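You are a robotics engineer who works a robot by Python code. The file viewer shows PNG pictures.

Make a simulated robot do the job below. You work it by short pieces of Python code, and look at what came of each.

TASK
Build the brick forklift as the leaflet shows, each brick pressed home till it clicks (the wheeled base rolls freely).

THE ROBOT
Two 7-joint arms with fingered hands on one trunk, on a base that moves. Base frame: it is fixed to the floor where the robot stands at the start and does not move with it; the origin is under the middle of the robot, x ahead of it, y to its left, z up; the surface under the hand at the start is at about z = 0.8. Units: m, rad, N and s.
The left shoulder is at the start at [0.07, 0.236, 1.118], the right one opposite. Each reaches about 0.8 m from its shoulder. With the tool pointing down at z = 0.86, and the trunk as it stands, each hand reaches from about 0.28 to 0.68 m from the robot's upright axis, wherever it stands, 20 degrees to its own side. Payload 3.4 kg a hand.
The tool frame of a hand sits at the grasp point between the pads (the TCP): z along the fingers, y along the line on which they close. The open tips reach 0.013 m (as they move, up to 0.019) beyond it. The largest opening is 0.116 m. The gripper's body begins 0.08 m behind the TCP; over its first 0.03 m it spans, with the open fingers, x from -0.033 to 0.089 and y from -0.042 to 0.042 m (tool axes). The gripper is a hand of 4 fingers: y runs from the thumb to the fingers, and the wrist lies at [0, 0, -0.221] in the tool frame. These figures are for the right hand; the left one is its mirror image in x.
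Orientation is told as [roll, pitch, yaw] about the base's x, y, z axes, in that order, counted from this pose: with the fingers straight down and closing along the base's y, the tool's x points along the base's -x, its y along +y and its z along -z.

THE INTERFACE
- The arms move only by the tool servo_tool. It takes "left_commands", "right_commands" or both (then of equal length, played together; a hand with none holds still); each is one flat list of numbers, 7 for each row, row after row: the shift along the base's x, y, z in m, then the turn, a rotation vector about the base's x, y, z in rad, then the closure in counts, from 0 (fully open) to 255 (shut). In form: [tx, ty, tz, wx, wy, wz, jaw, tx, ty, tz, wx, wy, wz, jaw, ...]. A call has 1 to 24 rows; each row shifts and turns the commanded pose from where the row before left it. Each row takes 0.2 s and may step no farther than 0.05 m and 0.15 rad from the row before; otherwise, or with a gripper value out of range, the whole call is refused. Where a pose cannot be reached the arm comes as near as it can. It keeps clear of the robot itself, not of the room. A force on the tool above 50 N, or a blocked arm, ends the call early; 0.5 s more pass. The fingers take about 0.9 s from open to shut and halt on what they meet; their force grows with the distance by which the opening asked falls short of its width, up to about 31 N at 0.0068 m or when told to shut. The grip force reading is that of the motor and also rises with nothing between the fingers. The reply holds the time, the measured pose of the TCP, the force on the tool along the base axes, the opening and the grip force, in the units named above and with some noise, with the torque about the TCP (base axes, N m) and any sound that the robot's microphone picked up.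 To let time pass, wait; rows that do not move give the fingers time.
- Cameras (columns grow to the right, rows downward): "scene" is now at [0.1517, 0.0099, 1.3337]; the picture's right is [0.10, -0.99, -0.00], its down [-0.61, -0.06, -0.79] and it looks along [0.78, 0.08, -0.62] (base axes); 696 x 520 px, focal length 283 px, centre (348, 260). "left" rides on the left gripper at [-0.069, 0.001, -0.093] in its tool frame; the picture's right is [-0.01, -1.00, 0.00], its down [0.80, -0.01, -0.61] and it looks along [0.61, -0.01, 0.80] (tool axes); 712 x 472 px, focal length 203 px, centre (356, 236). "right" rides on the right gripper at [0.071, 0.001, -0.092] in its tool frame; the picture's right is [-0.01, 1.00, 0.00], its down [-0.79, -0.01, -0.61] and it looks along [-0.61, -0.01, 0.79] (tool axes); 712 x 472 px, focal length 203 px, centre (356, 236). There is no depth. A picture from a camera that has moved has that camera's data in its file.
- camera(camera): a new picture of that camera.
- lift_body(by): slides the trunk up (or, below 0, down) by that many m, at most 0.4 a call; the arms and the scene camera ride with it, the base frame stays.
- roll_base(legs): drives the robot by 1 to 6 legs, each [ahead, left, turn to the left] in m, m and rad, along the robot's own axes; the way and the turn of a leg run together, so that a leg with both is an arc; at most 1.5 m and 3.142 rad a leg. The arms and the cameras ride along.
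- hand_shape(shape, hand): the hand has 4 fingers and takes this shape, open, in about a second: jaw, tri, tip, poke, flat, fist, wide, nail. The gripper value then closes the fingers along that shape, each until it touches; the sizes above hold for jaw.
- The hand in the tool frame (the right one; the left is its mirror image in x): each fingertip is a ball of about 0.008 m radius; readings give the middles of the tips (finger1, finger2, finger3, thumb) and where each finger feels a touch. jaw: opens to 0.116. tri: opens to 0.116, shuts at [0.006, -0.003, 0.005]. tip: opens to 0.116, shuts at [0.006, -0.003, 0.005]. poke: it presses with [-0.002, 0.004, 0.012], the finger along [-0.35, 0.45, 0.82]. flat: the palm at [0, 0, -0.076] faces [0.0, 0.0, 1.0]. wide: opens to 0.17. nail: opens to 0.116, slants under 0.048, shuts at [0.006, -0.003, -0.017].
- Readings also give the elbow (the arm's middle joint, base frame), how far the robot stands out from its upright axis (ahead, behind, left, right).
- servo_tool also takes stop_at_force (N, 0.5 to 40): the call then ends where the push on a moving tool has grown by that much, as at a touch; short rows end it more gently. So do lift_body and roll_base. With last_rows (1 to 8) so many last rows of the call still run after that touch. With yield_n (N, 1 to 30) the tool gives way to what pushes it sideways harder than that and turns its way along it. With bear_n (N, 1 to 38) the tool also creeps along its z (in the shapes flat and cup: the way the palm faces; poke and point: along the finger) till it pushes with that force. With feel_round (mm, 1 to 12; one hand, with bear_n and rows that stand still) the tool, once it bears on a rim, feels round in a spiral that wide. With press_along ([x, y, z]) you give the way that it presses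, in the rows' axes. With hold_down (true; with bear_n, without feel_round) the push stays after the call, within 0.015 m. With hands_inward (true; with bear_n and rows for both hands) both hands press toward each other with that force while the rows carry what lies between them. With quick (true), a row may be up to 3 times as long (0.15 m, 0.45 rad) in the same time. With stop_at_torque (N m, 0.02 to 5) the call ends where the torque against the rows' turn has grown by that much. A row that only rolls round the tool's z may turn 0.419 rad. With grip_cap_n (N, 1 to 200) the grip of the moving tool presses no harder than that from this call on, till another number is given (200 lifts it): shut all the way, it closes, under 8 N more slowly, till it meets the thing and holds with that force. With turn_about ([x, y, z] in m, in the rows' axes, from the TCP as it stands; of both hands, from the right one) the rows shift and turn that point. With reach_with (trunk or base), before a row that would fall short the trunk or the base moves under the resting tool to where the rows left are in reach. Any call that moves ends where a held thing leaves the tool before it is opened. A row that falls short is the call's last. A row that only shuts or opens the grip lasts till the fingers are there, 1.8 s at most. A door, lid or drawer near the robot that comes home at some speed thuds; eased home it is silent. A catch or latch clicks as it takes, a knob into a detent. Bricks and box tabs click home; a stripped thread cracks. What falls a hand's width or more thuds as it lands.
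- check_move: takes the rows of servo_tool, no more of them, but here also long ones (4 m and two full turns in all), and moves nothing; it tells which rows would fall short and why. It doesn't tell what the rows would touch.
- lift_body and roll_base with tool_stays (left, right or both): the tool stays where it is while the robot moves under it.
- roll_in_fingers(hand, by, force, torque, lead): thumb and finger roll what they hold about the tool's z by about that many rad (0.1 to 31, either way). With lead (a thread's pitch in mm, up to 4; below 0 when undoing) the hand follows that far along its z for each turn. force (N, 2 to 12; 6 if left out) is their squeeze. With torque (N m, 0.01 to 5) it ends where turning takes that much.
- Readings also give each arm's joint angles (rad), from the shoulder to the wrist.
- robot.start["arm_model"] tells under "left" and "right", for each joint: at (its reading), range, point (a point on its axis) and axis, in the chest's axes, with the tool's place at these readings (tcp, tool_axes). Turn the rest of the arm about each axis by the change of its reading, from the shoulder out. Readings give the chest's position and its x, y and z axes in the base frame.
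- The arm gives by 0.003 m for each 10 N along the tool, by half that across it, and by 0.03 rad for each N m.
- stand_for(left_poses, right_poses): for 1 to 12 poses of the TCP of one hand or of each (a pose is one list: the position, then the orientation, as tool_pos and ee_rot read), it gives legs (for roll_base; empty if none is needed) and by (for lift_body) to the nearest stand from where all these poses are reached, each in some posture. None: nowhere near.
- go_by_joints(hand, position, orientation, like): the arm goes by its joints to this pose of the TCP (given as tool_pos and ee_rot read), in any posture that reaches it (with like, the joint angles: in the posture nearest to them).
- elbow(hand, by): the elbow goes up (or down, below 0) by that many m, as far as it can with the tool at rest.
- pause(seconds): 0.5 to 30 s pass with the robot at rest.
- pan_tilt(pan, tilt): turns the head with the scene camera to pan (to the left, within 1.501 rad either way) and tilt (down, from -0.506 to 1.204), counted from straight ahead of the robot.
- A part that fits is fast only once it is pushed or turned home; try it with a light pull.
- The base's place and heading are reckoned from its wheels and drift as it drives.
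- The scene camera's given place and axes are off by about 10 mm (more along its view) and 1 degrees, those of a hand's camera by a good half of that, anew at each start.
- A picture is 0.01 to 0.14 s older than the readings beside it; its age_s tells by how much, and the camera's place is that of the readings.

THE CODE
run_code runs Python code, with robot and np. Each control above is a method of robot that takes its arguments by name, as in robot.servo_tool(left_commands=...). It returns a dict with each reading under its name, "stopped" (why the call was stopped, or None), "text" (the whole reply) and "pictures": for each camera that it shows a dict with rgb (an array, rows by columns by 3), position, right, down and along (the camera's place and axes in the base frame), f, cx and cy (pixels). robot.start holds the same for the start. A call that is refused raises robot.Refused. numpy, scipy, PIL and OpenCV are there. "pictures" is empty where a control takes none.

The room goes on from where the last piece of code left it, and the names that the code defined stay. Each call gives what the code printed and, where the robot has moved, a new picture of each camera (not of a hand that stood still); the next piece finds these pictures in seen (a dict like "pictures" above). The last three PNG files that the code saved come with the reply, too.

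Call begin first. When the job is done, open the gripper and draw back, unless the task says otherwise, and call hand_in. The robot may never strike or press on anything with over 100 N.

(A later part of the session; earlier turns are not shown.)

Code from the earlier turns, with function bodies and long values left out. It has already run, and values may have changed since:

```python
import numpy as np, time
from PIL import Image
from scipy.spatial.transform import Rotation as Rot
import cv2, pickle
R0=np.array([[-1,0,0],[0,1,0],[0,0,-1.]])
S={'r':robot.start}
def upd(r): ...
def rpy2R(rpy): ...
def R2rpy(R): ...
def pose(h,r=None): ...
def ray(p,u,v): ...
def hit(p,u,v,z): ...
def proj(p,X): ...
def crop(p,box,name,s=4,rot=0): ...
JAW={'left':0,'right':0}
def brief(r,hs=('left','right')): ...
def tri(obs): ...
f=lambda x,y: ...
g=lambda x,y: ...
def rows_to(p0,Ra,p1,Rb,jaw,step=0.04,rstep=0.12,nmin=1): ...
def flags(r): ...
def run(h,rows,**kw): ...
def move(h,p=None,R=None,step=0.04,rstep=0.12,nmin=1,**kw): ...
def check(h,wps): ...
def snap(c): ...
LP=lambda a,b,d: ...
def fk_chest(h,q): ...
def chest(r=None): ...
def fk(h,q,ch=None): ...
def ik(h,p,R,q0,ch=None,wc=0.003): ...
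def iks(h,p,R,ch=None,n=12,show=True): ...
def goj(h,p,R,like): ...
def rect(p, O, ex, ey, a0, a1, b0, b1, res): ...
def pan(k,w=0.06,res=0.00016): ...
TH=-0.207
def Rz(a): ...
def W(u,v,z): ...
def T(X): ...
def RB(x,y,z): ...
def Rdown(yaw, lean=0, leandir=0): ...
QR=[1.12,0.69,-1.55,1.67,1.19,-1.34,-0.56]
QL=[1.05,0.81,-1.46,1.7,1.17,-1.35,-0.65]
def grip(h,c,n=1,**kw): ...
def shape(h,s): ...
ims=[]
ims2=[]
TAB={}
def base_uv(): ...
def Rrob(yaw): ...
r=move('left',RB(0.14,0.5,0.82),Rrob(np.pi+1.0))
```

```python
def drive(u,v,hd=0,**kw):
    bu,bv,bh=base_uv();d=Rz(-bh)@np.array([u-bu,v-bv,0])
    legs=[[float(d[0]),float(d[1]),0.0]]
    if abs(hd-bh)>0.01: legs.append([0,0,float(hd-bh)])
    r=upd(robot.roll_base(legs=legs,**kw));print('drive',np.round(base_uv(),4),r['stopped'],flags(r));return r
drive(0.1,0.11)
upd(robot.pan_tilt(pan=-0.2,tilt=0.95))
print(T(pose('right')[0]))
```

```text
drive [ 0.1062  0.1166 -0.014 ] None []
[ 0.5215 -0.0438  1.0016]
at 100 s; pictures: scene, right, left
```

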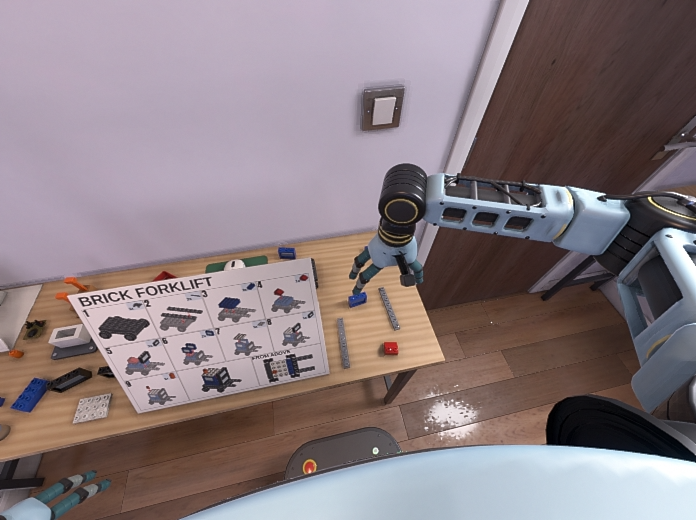

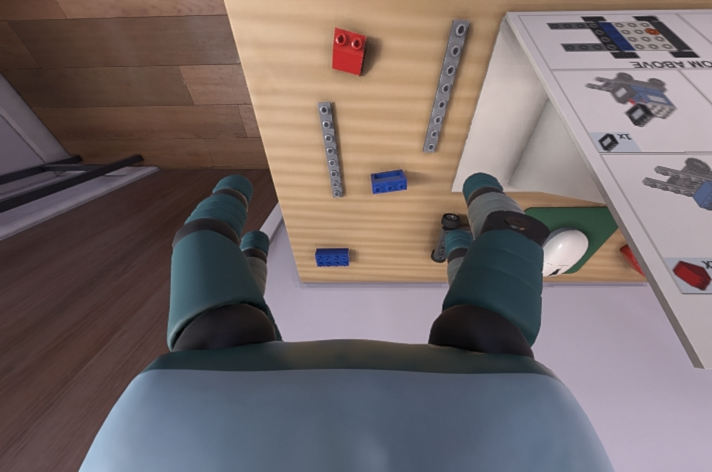

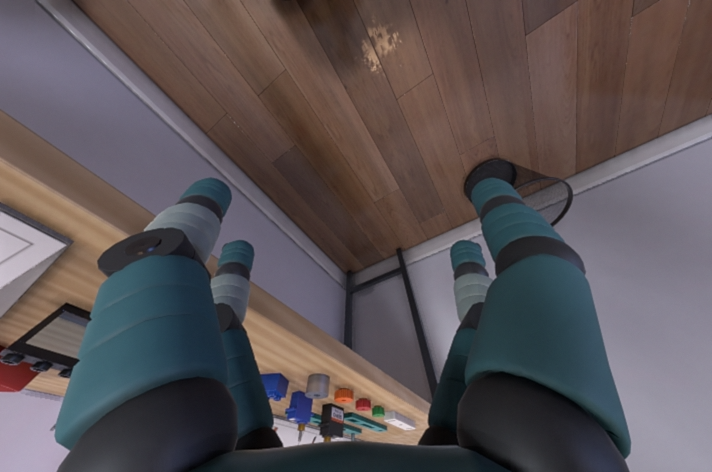

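```python
def shot(c,h=None):
    r=robot.camera(camera=c);p=dict(r['pictures'][c])
    if 'right_tool_pos' in r: upd(r)
    h=h or (c if c!='scene' else 'right')
    p['tp'],p['tR']=pose(h);p['cam']=c;p['q']=S['r'][h+'_joint angles'];p['t']=S['r']['t']
    return p
def camR(p): return np.stack([p['right'],p['down'],p['along']],1)
print(robot.camera(camera='right').keys())
for i in range(5):
    p=shot('right');print(p['tp'],p['position'],p['tR'].T@(p['position']-p['tp']),Rot.from_matrix(p['tR'].T@camR(p)).as_rotvec(),R2rpy(p['tR']))
CAL=[]
for (u,v,z,yaw,lean,ld) in [(0.53,-0.04,0.93,0,0,0),(0.5,-0.04,0.87,0,0,0),(0.55,-0.06,0.88,0.7,0,0),(0.53,-0.04,0.88,1.4,0,0),(0.52,-0.04,0.94,1.4,0,0),(0.5,-0.04,0.9,2.2,0,0),(0.51,-0.04,0.9,0.7,0.3,3.14),(0.52,-0.06,0.9,0,0.35,1.57),(0.5,-0.04,0.88,0,0.35,0),(0.52,-0.07,0.88,-0.7,0,0),(0.5,-0.08,0.88,-1.4,0,0),(0.55,-0.08,0.95,-1.0,0,0),(0.6,-0.04,0.88,0,0,0)]:
    r=move('right',W(u,v,z),Rdown(yaw,lean,ld));robot.pause(seconds=0.5)
    p=shot('right');CAL.append(p);print(T(p['tp']),Rot.from_matrix(p['tR']@Rdown(yaw,lean,ld).T).as_rotvec(),p['q'])
def sheet(ims,nc,name,s=1):
    ims=[i['rgb'] if isinstance(i,dict) else i for i in ims]
    while len(ims)%nc: ims.append(np.zeros_like(ims[0]))
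    im=np.vstack([np.hstack(ims[i:i+nc]) for i in range(0,len(ims),nc)])
    Image.fromarray(cv2.resize(im,None,fx=s,fy=s,interpolation=cv2.INTER_CUBIC if s>=1 else cv2.INTER_AREA)).save(name)
sheet([p['rgb'][:350] for p in CAL[:6]],2,'a.png');sheet([p['rgb'][:350] for p in CAL[6:]],2,'b.png')
```

```text
dict_keys(['stopped', 'text', 'taken', 'pictures'])
[ 0.5014 -0.1501  1.0016] [ 0.4307 -0.1343  1.0923] [ 0.0726 -0.0001 -0.0906] [-0.509  -0.5165  1.5197] [-0.002  0.002 -0.219]
[ 0.5014 -0.1501  1.0016] [ 0.4307 -0.1343  1.0923] [ 0.0726 -0.0001 -0.0906] [-0.509  -0.5165  1.5197] [-0.002  0.002 -0.219]
[ 0.5014 -0.1501  1.0016] [ 0.4307 -0.1343  1.0923] [ 0.0726 -0.0001 -0.0906] [-0.509  -0.5165  1.5197] [-0.002  0.002 -0.219]
[ 0.5014 -0.1501  1.0016] [ 0.4307 -0.1343  1.0923] [ 0.0726 -0.0001 -0.0906] [-0.509  -0.5165  1.5197] [-0.002  0.002 -0.219]
[ 0.5014 -0.1501  1.0016] [ 0.4307 -0.1343  1.0923] [ 0.0726 -0.0001 -0.0906] [-0.509  -0.5165  1.5197] [-0.002  0.002 -0.219]
[ 0.5289 -0.0406  0.9308] [ 0.0008 -0.0012  0.001 ] [1.127, 0.764, -1.522, 1.85, 1.187, -1.41, -0.476]
[ 0.5024 -0.0426  0.869 ] [ 0.0004 -0.0031 -0.001 ] [1.007, 0.766, -1.588, 1.833, 1.056, -1.292, -0.442]
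[ 0.5498 -0.059   0.8782] [ 0.0008  0.0049 -0.003 ] [1.131, 0.728, -1.637, 1.67, 1.194, -1.257, -1.269]
[ 0.5298 -0.0406  0.8818] [ 0.     -0.0054  0.003 ] [1.183, 0.712, -1.726, 1.749, 1.187, -1.23, -1.862]
[ 0.5192 -0.0394  0.9409] [-0.0007 -0.0072  0.001 ] [1.265, 0.787, -1.665, 1.909, 1.253, -1.349, -1.819]
[ 0.4996 -0.0395  0.8993] [-0.0071  0.011  -0.002 ] [1.271, 0.764, -1.803, 1.901, 1.211, -1.248, -2.559]
[ 0.5113 -0.0401  0.8995] [-0.0031 -0.0025 -0.0037] [1.173, 0.628, -1.63, 1.559, 1.484, -1.454, -1.344]
[ 0.5193 -0.0599  0.9013] [-0.0013 -0.0015 -0.001 ] [1.035, 1.007, -1.532, 1.848, 1.428, -0.997, -0.799]
[ 0.4992 -0.0388  0.8794] [-0.0053  0.0021  0.0019] [0.965, 0.862, -1.681, 2.098, 0.564, -1.243, -0.134]
[ 0.5207 -0.0707  0.8796] [0.    0.    0.001] [0.953, 0.819, -1.459, 1.808, 1.075, -1.34, 0.136]
[ 0.4998 -0.0797  0.8805] [-0.0009  0.002  -0.001 ] [0.867, 0.878, -1.393, 1.894, 1.03, -1.367, 0.845]
[ 0.5498 -0.0799  0.9494] [ 0.0037  0.0014 -0.    ] [1.038, 0.84, -1.332, 1.822, 1.192, -1.492, 0.368]
[ 0.6    -0.0389  0.8821] [0.0026 0.0025 0.003 ] [1.066, 0.557, -1.475, 1.405, 1.175, -1.332, -0.714]
at 130 s; pictures: scene, right, a.png, b.png
```

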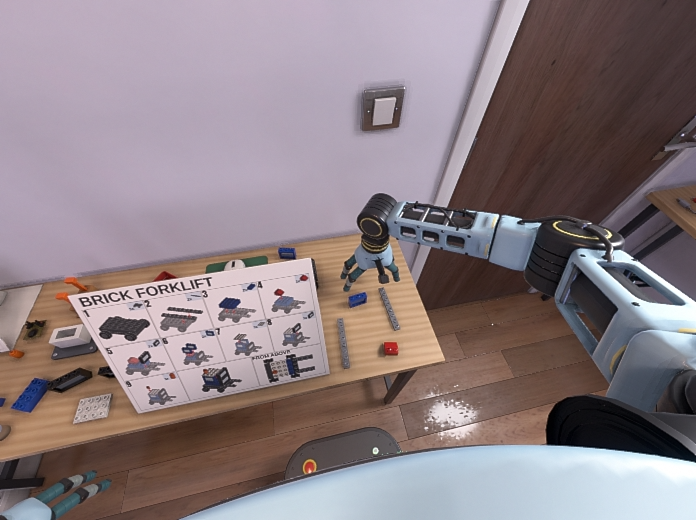

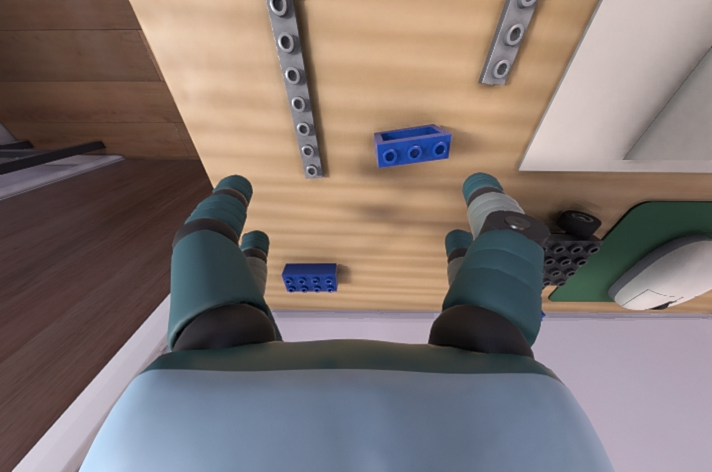

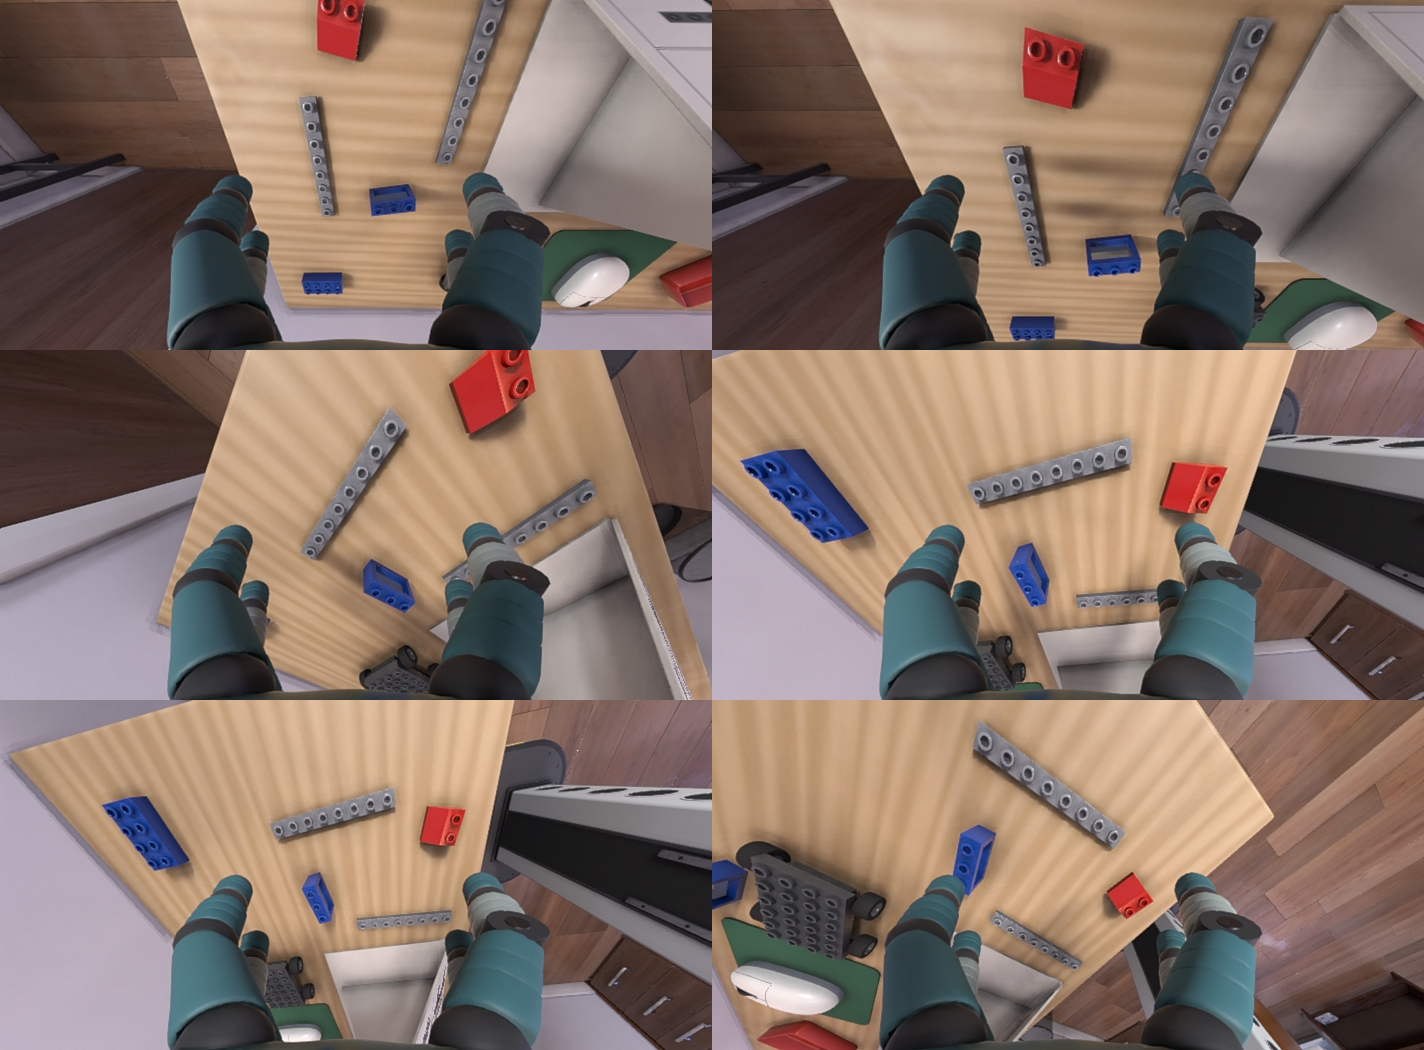

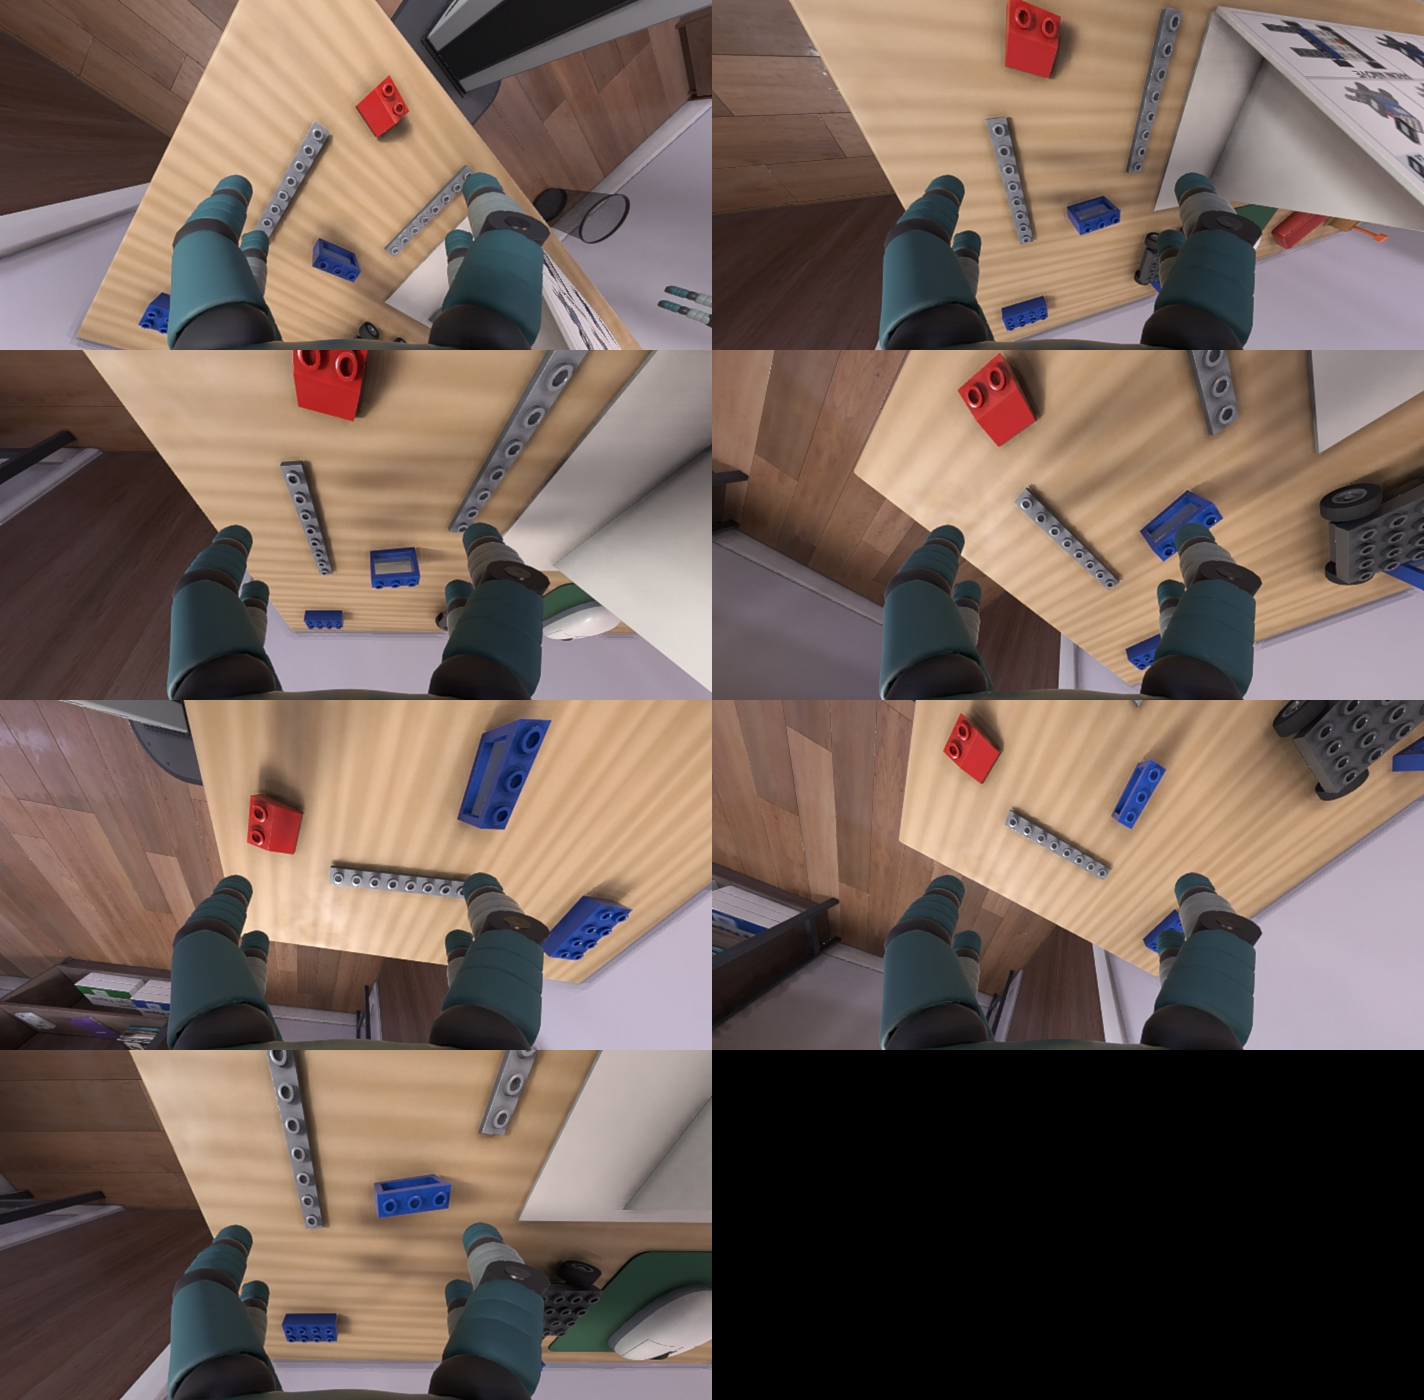

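```python
for p in CAL:
    print(p['tR'].T@(p['position']-p['tp']),Rot.from_matrix(p['tR'].T@camR(p)).as_rotvec(),p['age_s'])
crop(CAL[10],(220,0,580,220),'a.png',4.5)
crop(CAL[5],(0,100,240,300),'b.png',6)
crop(CAL[3],(10,60,530,270),'c.png',3.2)
```

```text
[ 0.0709  0.0004 -0.0899] [-0.5093 -0.515   1.5195] 0.09
[ 0.0723  0.0004 -0.09  ] [-0.5102 -0.513   1.5154] 0.101
[ 0.0719  0.002  -0.0912] [-0.5073 -0.5169  1.5183] 0.094
[ 0.0703  0.0017 -0.0911] [-0.5112 -0.5122  1.5192] 0.104
[ 0.0705  0.0001 -0.0906] [-0.5107 -0.5103  1.5177] 0.094
[ 0.0702  0.0018 -0.0902] [-0.5094 -0.5147  1.5217] 0.088
[ 0.072   0.0017 -0.091 ] [-0.5083 -0.5163  1.5151] 0.104
[ 0.0725  0.0006 -0.0916] [-0.5073 -0.5111  1.5183] 0.098
[ 0.0722  0.0002 -0.0922] [-0.5097 -0.5122  1.5195] 0.107
[ 0.0716 -0.0011 -0.0927] [-0.5118 -0.5155  1.5177] 0.085
[ 0.0709 -0.0013 -0.0919] [-0.5087 -0.5138  1.5152] 0.095
[ 0.0712  0.0001 -0.09  ] [-0.5122 -0.5142  1.5197] 0.087
[ 0.0717 -0.001  -0.0912] [-0.5096 -0.5147  1.5197] 0.099
at 130 s; pictures: a.png, b.png, c.png
```

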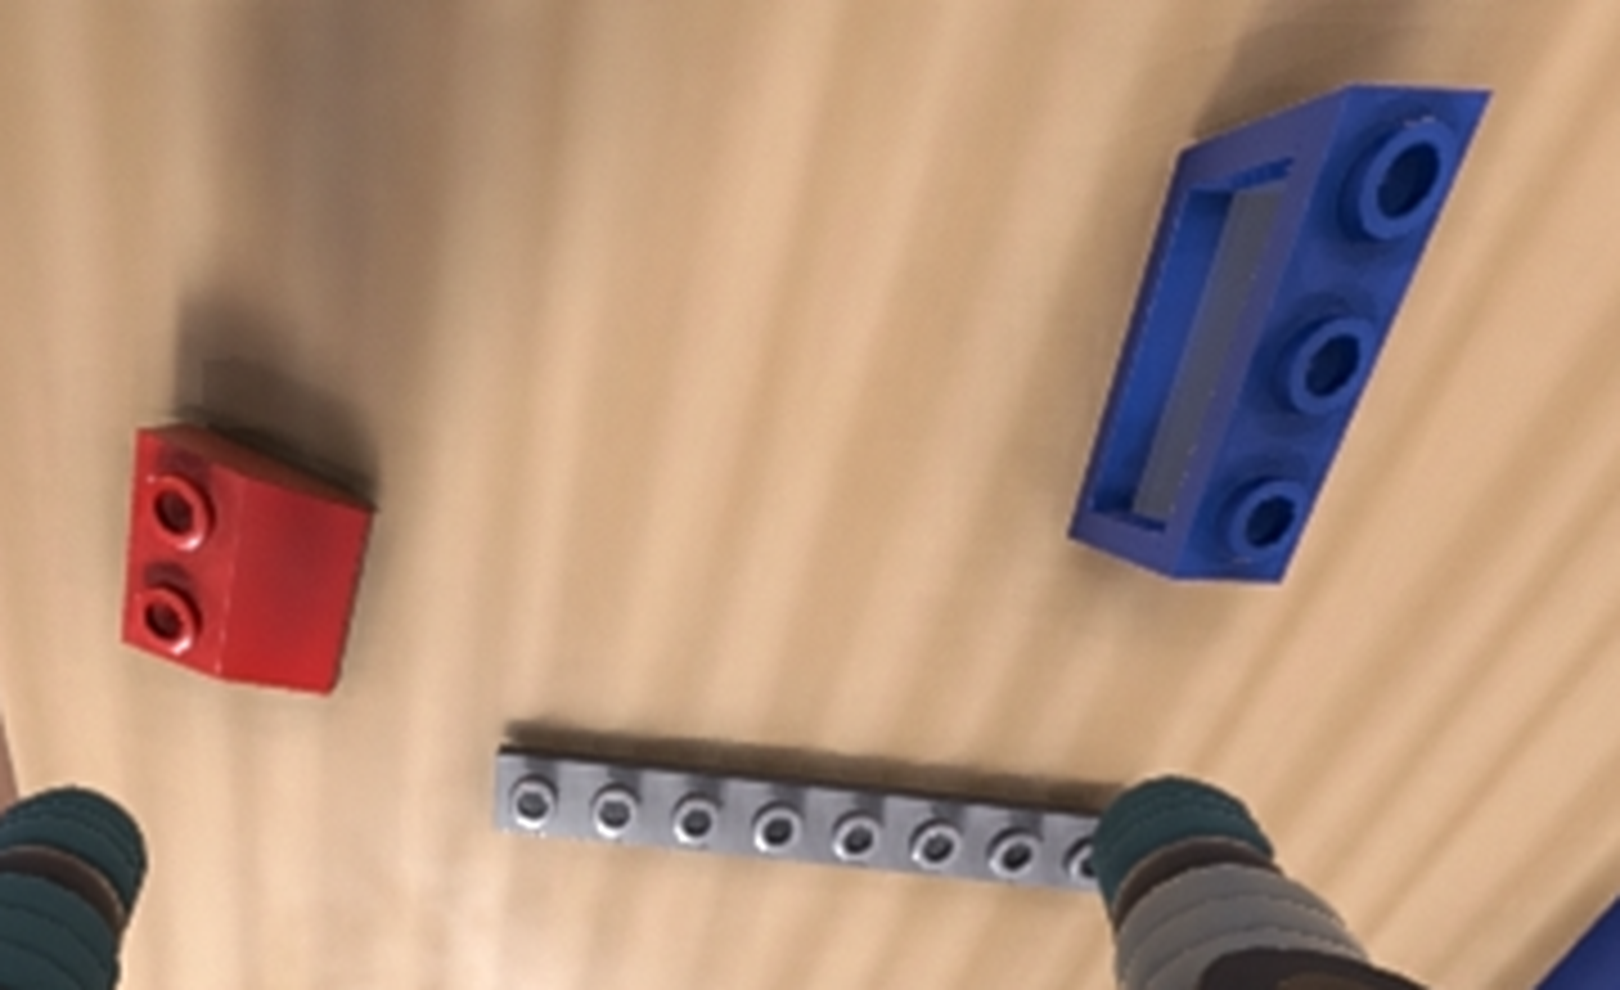

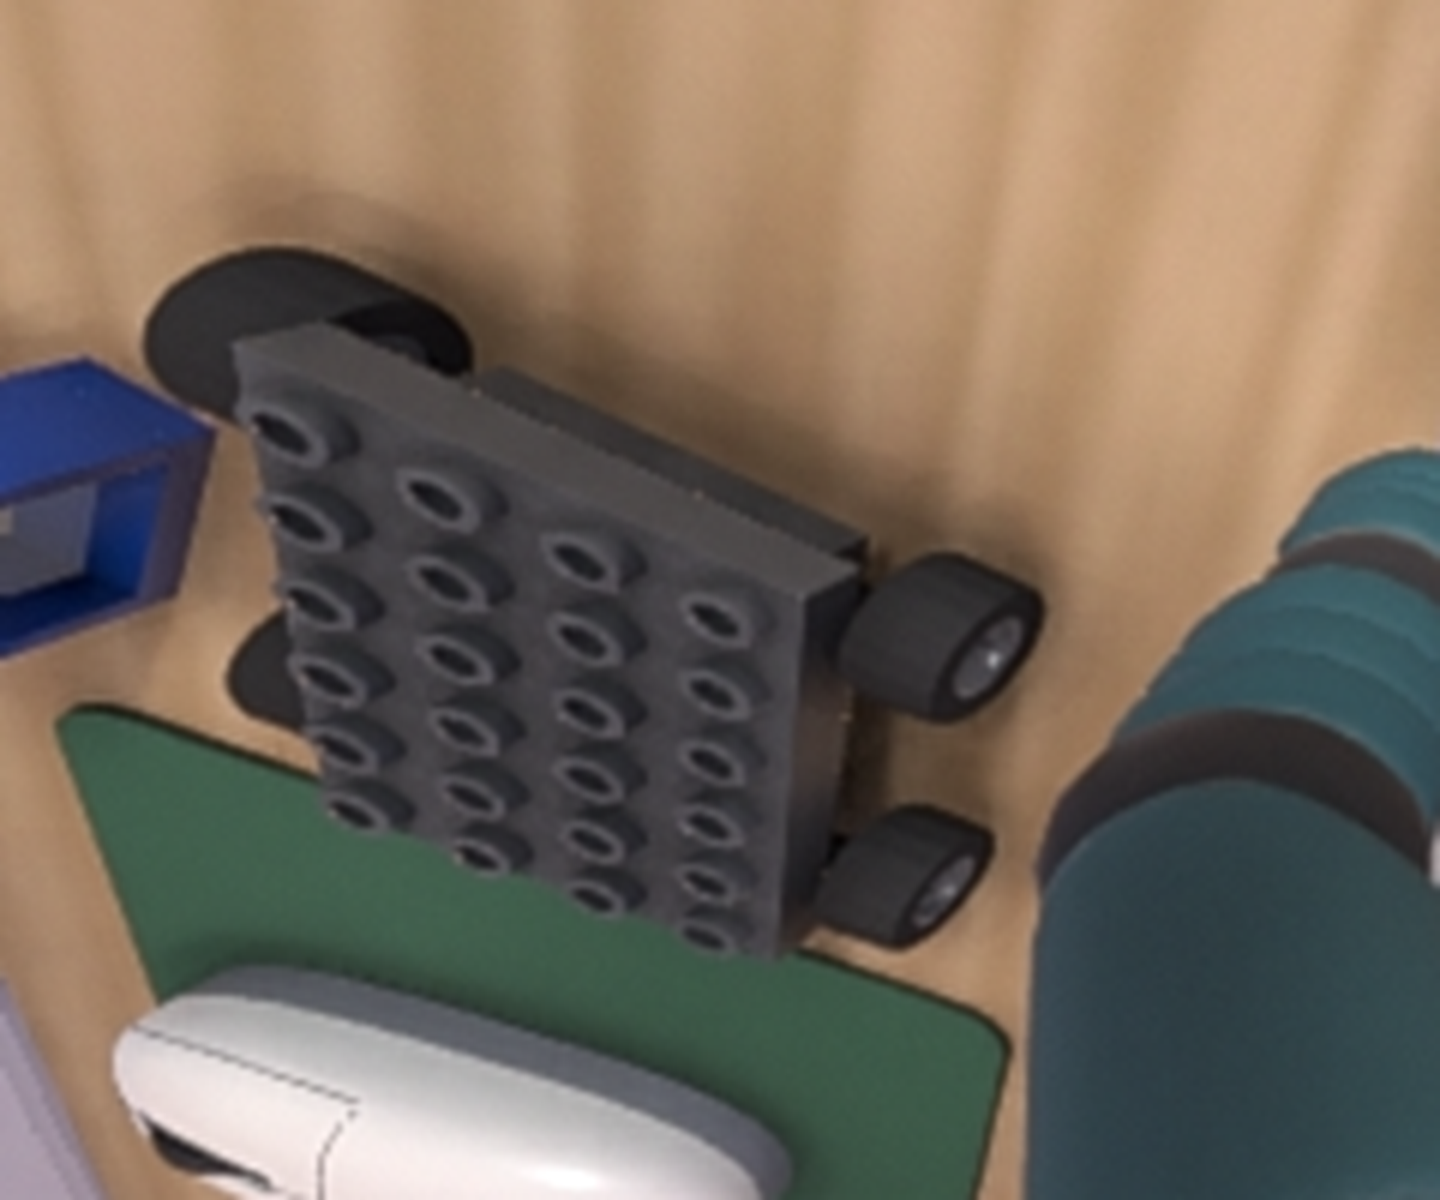

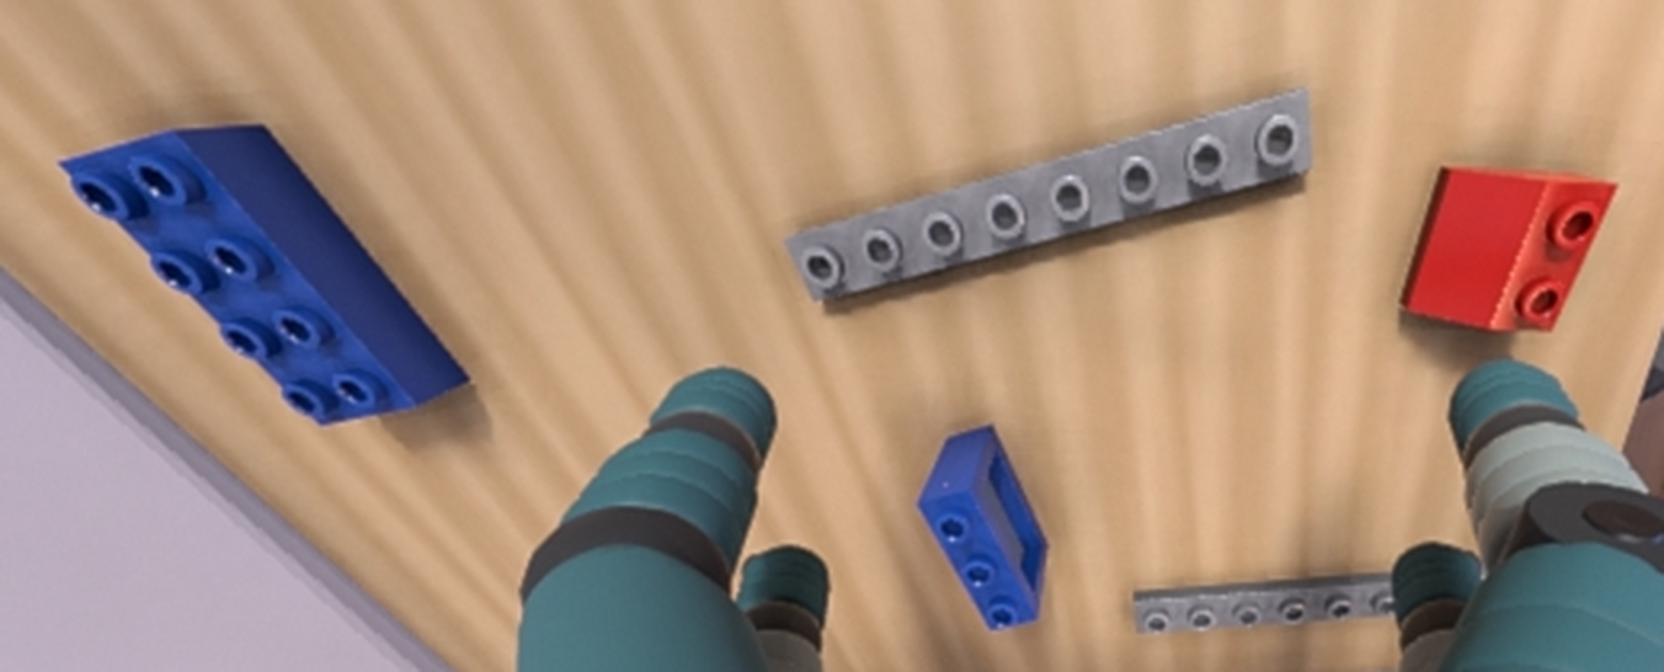

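```python
for i in range(8):
    r=upd(robot.pause(seconds=0.5));p=shot('right')
    print(p['tp'],r['right_ee_rot'],p['position'],p['along'],p['right'],p['tR'].T@(p['position']-p['tp']),r['chest position'])
print(r['text']);print(robot.camera(camera='right')['text'],robot.camera(camera='right')['taken'])
```

```text
[ 0.5791 -0.1617  0.882 ] [0.002, 0.003, -0.206] [ 0.509  -0.1482  0.9735] [ 0.5919 -0.1275 -0.7959] [0.2134 0.9769 0.0021] [ 0.0717 -0.0009 -0.0913] [0.1296, 0.092, 1.3027]
[ 0.5791 -0.1616  0.882 ] [0.004, 0.003, -0.206] [ 0.509  -0.1482  0.9736] [ 0.592  -0.1274 -0.7958] [0.2134 0.9769 0.0022] [ 0.0716 -0.0009 -0.0914] [0.1296, 0.092, 1.3027]
[ 0.5791 -0.1616  0.882 ] [0.004, 0.003, -0.206] [ 0.509  -0.1482  0.9736] [ 0.592  -0.1274 -0.7958] [0.2133 0.9769 0.0022] [ 0.0716 -0.0009 -0.0914] [0.1296, 0.092, 1.3027]
[ 0.5791 -0.1616  0.882 ] [0.002, 0.003, -0.206] [ 0.509  -0.1482  0.9736] [ 0.5919 -0.1274 -0.7959] [0.2134 0.9769 0.0021] [ 0.0716 -0.001  -0.0914] [0.1296, 0.092, 1.3027]
[ 0.5791 -0.1616  0.882 ] [0.004, 0.003, -0.206] [ 0.509  -0.1482  0.9735] [ 0.5919 -0.1274 -0.7959] [0.2134 0.9769 0.0022] [ 0.0716 -0.0009 -0.0913] [0.1296, 0.092, 1.3027]
[ 0.5791 -0.1616  0.882 ] [0.002, 0.003, -0.206] [ 0.509  -0.1482  0.9736] [ 0.5919 -0.1274 -0.7958] [0.2134 0.9769 0.0022] [ 0.0716 -0.001  -0.0914] [0.1296, 0.092, 1.3027]
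[ 0.5791 -0.1616  0.882 ] [0.002, 0.003, -0.206] [ 0.509  -0.1482  0.9736] [ 0.592  -0.1274 -0.7958] [0.2133 0.9769 0.0022] [ 0.0716 -0.001  -0.0914] [0.1296, 0.092, 1.3027]
[ 0.5791 -0.1616  0.882 ] [0.002, 0.003, -0.206] [ 0.509  -0.1482  0.9736] [ 0.5919 -0.1275 -0.7958] [0.2134 0.9769 0.0021] [ 0.0716 -0.001  -0.0914] [0.1296, 0.092, 1.3027]
t: 134.2
left_tool_pos: [0.374, 0.5424, 0.8196]
left_ee_rot: [0.001, -0.003, -2.368]
left_wrist_force: [0.8, -0.6, -0.1]
left_mean force: [0.28, 0.25, -0.41]
left_moment: [0.0, -0.02, 0.02]
left_gripper_width: 0.116
left_finger_force: 0.0
left_shape: jaw
left_fingertips: [[-0.0195, 0.0658, 0.0044], [0.0187, 0.0655, 0.0048], [0.0182, -0.0662, 0.0052], [-0.0189, -0.0657, 0.0053]]
left_joint angles: [0.705, 1.824, -1.943, 1.944, 1.133, -0.379, -0.204]
left_elbow: [0.2731, 0.5793, 1.3313]
right_tool_pos: [0.5791, -0.1616, 0.882]
right_ee_rot: [0.002, 0.003, -0.206]
right_wrist_force: [0.1, 0.9, 0.1]
right_mean force: [0.14, -0.18, 0.1]
right_moment: [-0.04, -0.04, 0.0]
right_gripper_width: 0.1156
right_finger_force: 0.1
right_shape: jaw
right_fingertips: [[0.019, 0.0671, 0.0031], [-0.0191, 0.0662, 0.0039], [-0.0198, -0.0657, 0.0038], [0.019, -0.0666, 0.0049]]
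right_joint angles: [1.066, 0.557, -1.475, 1.407, 1.173, -1.33, -0.71]
right_elbow: [0.3276, -0.3193, 1.184]
trunk travel left (down, up): [-0.809, 0.131]
robot x, y, heading: [0.1279, 0.0923, -0.221]
stands out: [0.547, 0.263, 0.572, 0.423]
chest position: [0.1296, 0.092, 1.3027]
chest axes: [[0.9754, -0.2206, -0.0017], [0.2206, 0.9754, -0.0011], [0.0019, 0.0007, 1.0]]
head pan, tilt: [-0.202, 0.948]
taken
at 134 s; pictures: scene
```

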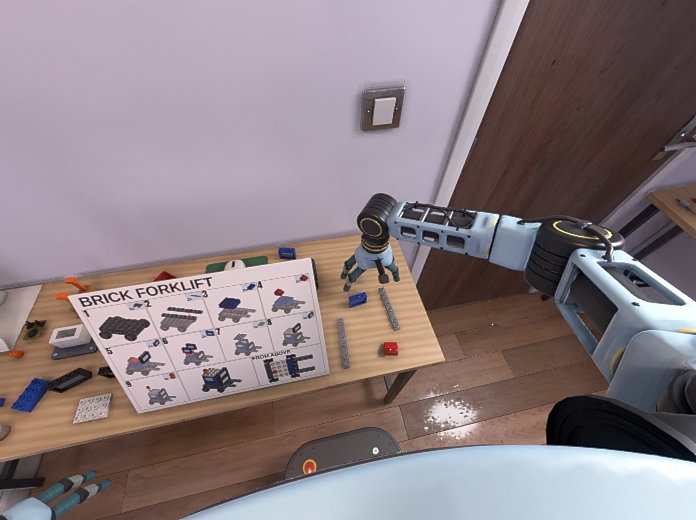

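```python
src=r'''
import numpy as np, cv2
from scipy.spatial import ConvexHull
from scipy.spatial.transform import Rotation as Rot
from scipy.optimize import least_squares
from scipy.ndimage import map_coordinates
from PIL import Image
class Model:
    def __init__(s): s.X=[];s.Tn=[];s.K=[];s.hulls=[];s.cyl=[]
    def seg(s,a,b,k=0,ds=0.0015):
        a=np.array(a,float);b=np.array(b,float);L=np.linalg.norm(b-a);n=max(2,int((L-0.002)/ds))
        for t in np.linspace(0.0012,L-0.0012,n): s.X.append(a+(b-a)*t/L);s.Tn.append((b-a)/L);s.K.append(k)
    def circ(s,c,r,k,n=12,ax=2):
        e=np.eye(3);e1=e[(ax+1)%3];e2=e[(ax+2)%3]
        for a in np.arange(n)*2*np.pi/n+0.13:
            s.X.append(np.array(c)+r*(np.cos(a)*e1+np.sin(a)*e2));s.Tn.append(-np.sin(a)*e1+np.cos(a)*e2);s.K.append(k)
    def hull(s,V):
        eq=ConvexHull(np.array(V)).equations;_,i=np.unique(np.round(eq,6),axis=0,return_index=True);V=np.array(V);c=V.mean(0)
        s.hulls.append((eq[i],c,np.linalg.norm(V-c,axis=1).max()))
    def prism(s,prof,y0,y1,edges=True):
        n=len(prof);zmin=min(z for x,z in prof)
        s.hull([(x,y,z) for x,z in prof for y in (y0,y1)])
        if edges:
          for i in range(n):
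            (x,z),(x2,z2)=prof[i],prof[(i+1)%n]
            s.seg((x,y0,z),(x,y1,z),1 if z==zmin else 0)
            for y in (y0,y1): s.seg((x,y,z),(x2,y,z2),1 if (z==zmin and z2==zmin) else 0)
    def box(s,lx,ly,z0,z1,edges=True): s.prism([(-lx/2,z0),(lx/2,z0),(lx/2,z1),(-lx/2,z1)],-ly/2,ly/2,edges)
    def cylh(s,c,r,h,ax=2):
        e=np.eye(3);e1=e[(ax+1)%3];e2=e[(ax+2)%3]
        s.hull([np.array(c)+r*(np.cos(a)*e1+np.sin(a)*e2)+t*e[ax] for a in np.arange(12)*np.pi/6 for t in (0,h)])
    def stud(s,x,y,z,D):
        s.cylh((x,y,z),D['sr'],D['sh']);s.circ((x,y,z+D['sh']),D['si'],2);s.circ((x,y,z+D['sh']),D['sr'],3)
    def done(s):
        s.X=np.array(s.X);s.Tn=np.array(s.Tn);s.K=np.array(s.K);return s
def brick(nx,ny,h,D):
    m=Model();P=D['P'];m.box(nx*P-D['g'],ny*P-D['g'],0,h)
    for i in range(nx):
        for j in range(ny): m.stud((i-(nx-1)/2)*P,(j-(ny-1)/2)*P,h,D)
    m.h=h;return m.done()
def slope(D):
    m=Model();a=D['P']-D['g']/2;h=D['H']
    m.prism([(-a,0),(a,0),(a,D['lip']),(0,h),(-a,h)],-a,a)
    for j in (-.5,.5): m.stud(-D['P']/2,j*D['P'],h,D)
    m.h=h;return m.done()
def roundb(D):
    m=Model();r=(D['P']-D['g'])/2;h=D['H'];m.cylh((0,0,0),r,h);m.circ((0,0,h),r,0,28);m.circ((0,0,0),r,1,28);m.stud(0,0,h,D)
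    m.cyl.append((r,h));m.h=h;return m.done()
def Rt(x): return Rot.from_rotvec(x[3:6]).as_matrix(),np.array(x[:3])
def pj(cam,X):
    Rc,c,f,cx,cy=cam;d=(X-c)@Rc;z=np.maximum(d[...,2],1e-3)
    return np.stack([cx+f*d[...,0]/z,cy+f*d[...,1]/z],-1)
def occluded(c,X,objs,eps=0.0003):
    occ=np.zeros(len(X),bool)
    for m,R,t in objs:
        Xl=(X-t)@R;cl=(c-t)@R;d=cl-Xl;L=np.linalg.norm(d,axis=1);dn=d/L[:,None]
        for eq,hc,hr in m.hulls:
            w=hc-Xl;al=(w*dn).sum(1);near=((w*w).sum(1)-al*al<hr*hr)&(al>-hr)&~occ
            if not near.any(): continue
            n=eq[:,:3];a=Xl[near]@n.T+eq[:,3]+eps;b=dn[near]@n.T
            with np.errstate(divide='ignore',invalid='ignore'):
                tt=-a/b
            t0=np.where(b<0,tt,-1e9).max(1);t1=np.where(b>0,tt,1e9).min(1)
            occ[np.where(near)[0][(np.maximum(t0,0)<t1)&(t0<L[near])]]=True
    return occ
def prep(p):
    if 'lab' not in p:
        im=p['rgb'].astype(np.float32);im=cv2.GaussianBlur(im,(0,0),0.55)
        Y=im.mean(2);p['lab']=np.stack([Y,(im[...,0]-im[...,2])*0.8,(im[...,1]-(im[...,0]+im[...,2])/2)*0.8])
    return p['lab']
def samples(cam,m,R,t):
    X,Tn,K=m.X,m.Tn,m.K
    for r,h in m.cyl:
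        cl=(cam[1]-t)@R;a=np.arctan2(cl[1],cl[0]);b=np.arccos(min(1,r/np.hypot(cl[0],cl[1])))
        for sg in (-1,1):
            zz=np.linspace(0.002,h-0.002,12);X=np.vstack([X,np.c_[np.full(12,r*np.cos(a+sg*b)),np.full(12,r*np.sin(a+sg*b)),zz]]);Tn=np.vstack([Tn,np.tile([0,0,1.],(12,1))]);K=np.r_[K,np.zeros(12,int)]
    return X,Tn,K
def measure(p,cam,objs,k,rad,kinds=(0,1,2),thr=2.5):
    m,R,t=objs[k];Xl,Tl,K=samples(cam,m,R,t);X=Xl@R.T+t;Tn=Tl@R.T
    uv=pj(cam,X);H,Wd=p['rgb'].shape[:2]
    ok=np.isin(K,kinds)&(uv[:,0]>2)&(uv[:,0]<Wd-3)&(uv[:,1]>2)&(uv[:,1]<H-3)&(((X-cam[1])@cam[0])[:,2]>0.02)
    if p.get('mask') is not None:
        ii=np.where(ok)[0];ok[ii]=~p['mask'][uv[ii,1].round().astype(int),uv[ii,0].round().astype(int)]
    ii=np.where(ok)[0]
    if len(ii): ii=ii[~occluded(cam[1],X[ii],objs)]
    if len(ii)==0: return None
    uv=uv[ii];tg=pj(cam,X[ii]+Tn[ii]*1e-4)-uv;tg/=np.linalg.norm(tg,axis=1)[:,None]+1e-12;nr=np.c_[-tg[:,1],tg[:,0]]
    s=np.arange(-rad-0.75,rad+0.76,0.25);lab=prep(p);prof=0;K=K[ii]
    for o in (-1,0,1):
        Q=uv[:,None]+s[None,:,None]*nr[:,None]+(o*np.where(K>=2,0.4,1.0)[:,None]*tg)[:,None]
        prof=prof+np.stack([map_coordinates(ch,[Q[...,1],Q[...,0]],order=1,mode='nearest') for ch in lab])/3
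    G=prof[...,4:]-prof[...,:-4];s=s[2:-2]
    g=np.linalg.norm(G,axis=0)
    # stud holes: dark inside
    inn=(K==2)
    if inn.any():
        out3=np.cross(Tn[ii],R[:,2]);sg=np.sign(((pj(cam,X[ii]+out3*1e-4)-uv)*nr).sum(1))
        g[inn]=np.maximum(G[0][inn]*sg[inn,None],0)*1.3
    pk=np.zeros_like(g,bool);pk[:,1:-1]=(g[:,1:-1]>=g[:,:-2])&(g[:,1:-1]>g[:,2:])
    sc=np.where(pk,np.sqrt(g)*np.exp(-0.5*(s/(0.7*rad))**2),0);j=np.clip(sc.argmax(1),1,len(s)-2);n=np.arange(len(j))
    gm=g[n,j];good=(sc[n,j]>0)&(gm>thr)
    a,b,c=g[n,j-1],gm,g[n,j+1];off=s[j]+0.25*np.clip(0.5*(a-c)/(a-2*b+c-1e-9),-1,1)
    w=np.clip(gm/15,0.15,1)*np.where(K==1,0.6,1)
    return dict(X=Xl[ii][good],n=nr[good],uv=(uv+off[:,None]*nr)[good],w=w[good],K=K[good],nvis=len(ii))
def fit(views,build,x0,prior=None,rads=(5,3,2,1.5,1.5),which=None,kinds=(0,1,2),verbose=False,xs=None,scale=None):
    # build(x)->[(cam,objs)] per view
    x=np.array(x0,float)
    for rad in rads:
        sc=build(x);M=[]
        for vi,(p,(cam,objs)) in enumerate(zip(views,sc)):
            for k in (which if which is not None else range(len(objs))):
                if k>=len(objs): continue
                d=measure(p,cam,objs,k,rad,kinds)
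                if d is not None and len(d['w']): M.append((vi,k,d))
        def raw(x):
            sc=build(x);out=[]
            for vi,k,d in M:
                cam,objs=sc[vi];m,R,t=objs[k];Xl=d['X'] if scale is None else scale(x,k,d)
                out.append(((pj(cam,Xl@R.T+t)-d['uv'])*d['n']).sum(1))
            return np.concatenate(out)
        w0=np.concatenate([d['w'] for _,_,d in M]);sig=max(0.35,rad*0.25)
        r0=raw(x);J=np.stack([(raw(x+1e-6*e)-r0)/1e-6 for e in np.eye(len(x))],1)
        if prior is not None:
            q0=prior(x);Jq=np.stack([(prior(x+1e-6*e)-q0)/1e-6 for e in np.eye(len(x))],1)
        else: q0=np.zeros(0);Jq=np.zeros((0,len(x)))
        dx=np.zeros(len(x))
        for it in range(8):
            r=r0+J@dx;w=w0/(1+(r/sig)**2)/1.0
            A=J.T@(J*w[:,None])+Jq.T@Jq+1e-6*np.eye(len(x));dx=-np.linalg.solve(A,J.T@(w*r0)+Jq.T@q0)
        x=x+dx;r=raw(x)
        if verbose: print('rad',rad,'n',len(r),'med',np.median(np.abs(r)).round(3),'inl',(np.abs(r)<0.6).mean().round(2))
    info=dict(n=len(r),med=float(np.median(np.abs(r))),inl=float((np.abs(r)<0.6).mean()),sd=np.sqrt(np.diag(np.linalg.inv(A))),M=M,r=r)
    return x,info
def overlay(p,cam,objs,box=None,s=4,kinds=(0,1,2),which=None,pad=14,gain=1.0,size=None):
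    pts=[];cols=[(255,255,0),(0,255,0),(255,0,255),(0,255,255)]
    for k,(m,R,t) in enumerate(objs):
        if which is not None and k not in which: continue
        Xl,Tl,K=samples(cam,m,R,t);X=Xl@R.T+t;ok=np.isin(K,kinds)&~occluded(cam[1],X,objs)&(((X-cam[1])@cam[0])[:,2]>0.02);pts.append(pj(cam,X[ok]))
    H,Wd=p['rgb'].shape[:2]
    if box is None:
        a=np.vstack(pts);box=(int(np.clip(a[:,0].min()-pad,0,Wd-20)),int(np.clip(a[:,1].min()-pad,0,H-20)),int(np.clip(a[:,0].max()+pad,20,Wd)),int(np.clip(a[:,1].max()+pad,20,H)))
    x0,y0,x1,y1=box
    if size: s=min(size[0]/(x1-x0),size[1]/(y1-y0))
    im=p['rgb'][y0:y1,x0:x1]
    if gain!=1: im=(255*(im/255.)**(1/gain)).astype(np.uint8)
    im=cv2.resize(im,None,fx=s,fy=s,interpolation=cv2.INTER_CUBIC)
    for k,uv in enumerate(pts):
        for u,v in uv:
            if x0<=u<x1 and y0<=v<y1: cv2.circle(im,(int(((u-x0+.5)*s-.5)*16),int(((v-y0+.5)*s-.5)*16)),16,cols[k%4],-1,cv2.LINE_AA,4)
    if size:
        o=np.zeros((size[1],size[0],3),np.uint8);im=im[:size[1],:size[0]];o[:im.shape[0],:im.shape[1]]=im;im=o
    return im
'''
open('vis.py','w').write(src);exec(src)
D=dict(P=0.016,g=0.0002,H=0.0192,sr=0.0047,si=0.003,sh=0.0042,lip=0.004)
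def mk():
    global MD
    MD=dict(plate=brick(8,1,D['H']/3,D),b24=brick(4,2,D['H'],D),win3=brick(3,1,2*D['H'],D),win4=brick(4,1,2*D['H'],D),roof=brick(3,4,D['H']/3,D),red=slope(D),rnd=roundb(D),base=brick(6,4,D['H']/2,D))
mk()
# rough triangulation of stud tops
c=CAL
def tt(*a): X,e=tri([(c[i],uv) for i,uv in a]);print(T(X),e);return T(X)
A1=tt((0,(309,106)),(3,(1121-712,453-350)),(10,(339,178)),(5,(1113-712,135)))
A2=tt((0,(327,211)),(3,(978-712,493-350)),(5,(985-712,42)),(12,(312,171)))
B1=tt((1,(1255-712,36)),(2,(587,493-350)),(7,(1171-712,22)),(4,(446,214)))
B2=tt((0,(445,158)),(12,(501,68)),(3,(1085-712,603-350)),(4,(362,222)))
W1=tt((12,(390,156)),(10,(502,115)),(3,(1020-712,575-350)))
W2=tt((12,(440,149)),(10,(533,39)),(3,(1036-712,603-350)))
R1=tt((1,(1036-712,50)),(10,(258,137)),(3,(1214-712,480-350)))
R2=tt((1,(1066-712,57)),(10,(259,113)),(3,(1204-712,504-350)))
print(np.linalg.norm(A1-A2)/7,np.linalg.norm(B1-B2)/7)
K1=tt((3,(751-712,470-350)),(12,(331,289)),(4,(111,110)));K2=tt((3,(817-712,535-350)),(4,(155,166)))
```

```text
[ 0.4793 -0.0883  0.7787] [array([-0.6,  1.2]), array([-2.5, -0.2]), array([-2.8, -0.2]), array([-0.8,  1.3])]
[ 0.599  -0.0813  0.7828] [array([-0.5,  0.9]), array([ 2.2, -1.4]), array([2.6, 2.7]), array([1.3, 3.2])]
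[0.4126 0.0557 0.8043] [array([-9.2,  2.2]), array([-1.6,  1.5]), array([-5.6,  1.9]), array([2.8, 5.2])]
[0.5253 0.055  0.7924] [array([-1. , -1.2]), array([-8.9,  6. ]), array([ 0. , -0.1]), array([2. , 3.8])]
[ 0.5756 -0.0148  0.8238] [array([1.3, 6.3]), array([-8.7,  3.4]), array([1.4, 1.7])]
[0.5703 0.0191 0.8253] [array([0.5, 6. ]), array([-10.9,   5.4]), array([1.1, 1.7])]
[ 0.4151 -0.0594  0.8002] [array([ 1.5, -2.8]), array([-1.7,  3. ]), array([-4.4,  2. ])]
[ 0.4183 -0.0423  0.8003] [array([ 1.4, -2.7]), array([-1.4,  2.9]), array([-3.5,  1.6])]
0.01714675377305548 0.016186532882116928
[ 0.8667 -0.1229  0.7042] [array([27. , 11.2]), array([-14.1,  -1.3]), array([-3.4, 13.9])]
[ 0.7297 -0.0772  0.8163] [array([1.9, 1.8]), array([-1.3, -1.5])]
at 134 s; pictures: none, as the robot has not moved
```

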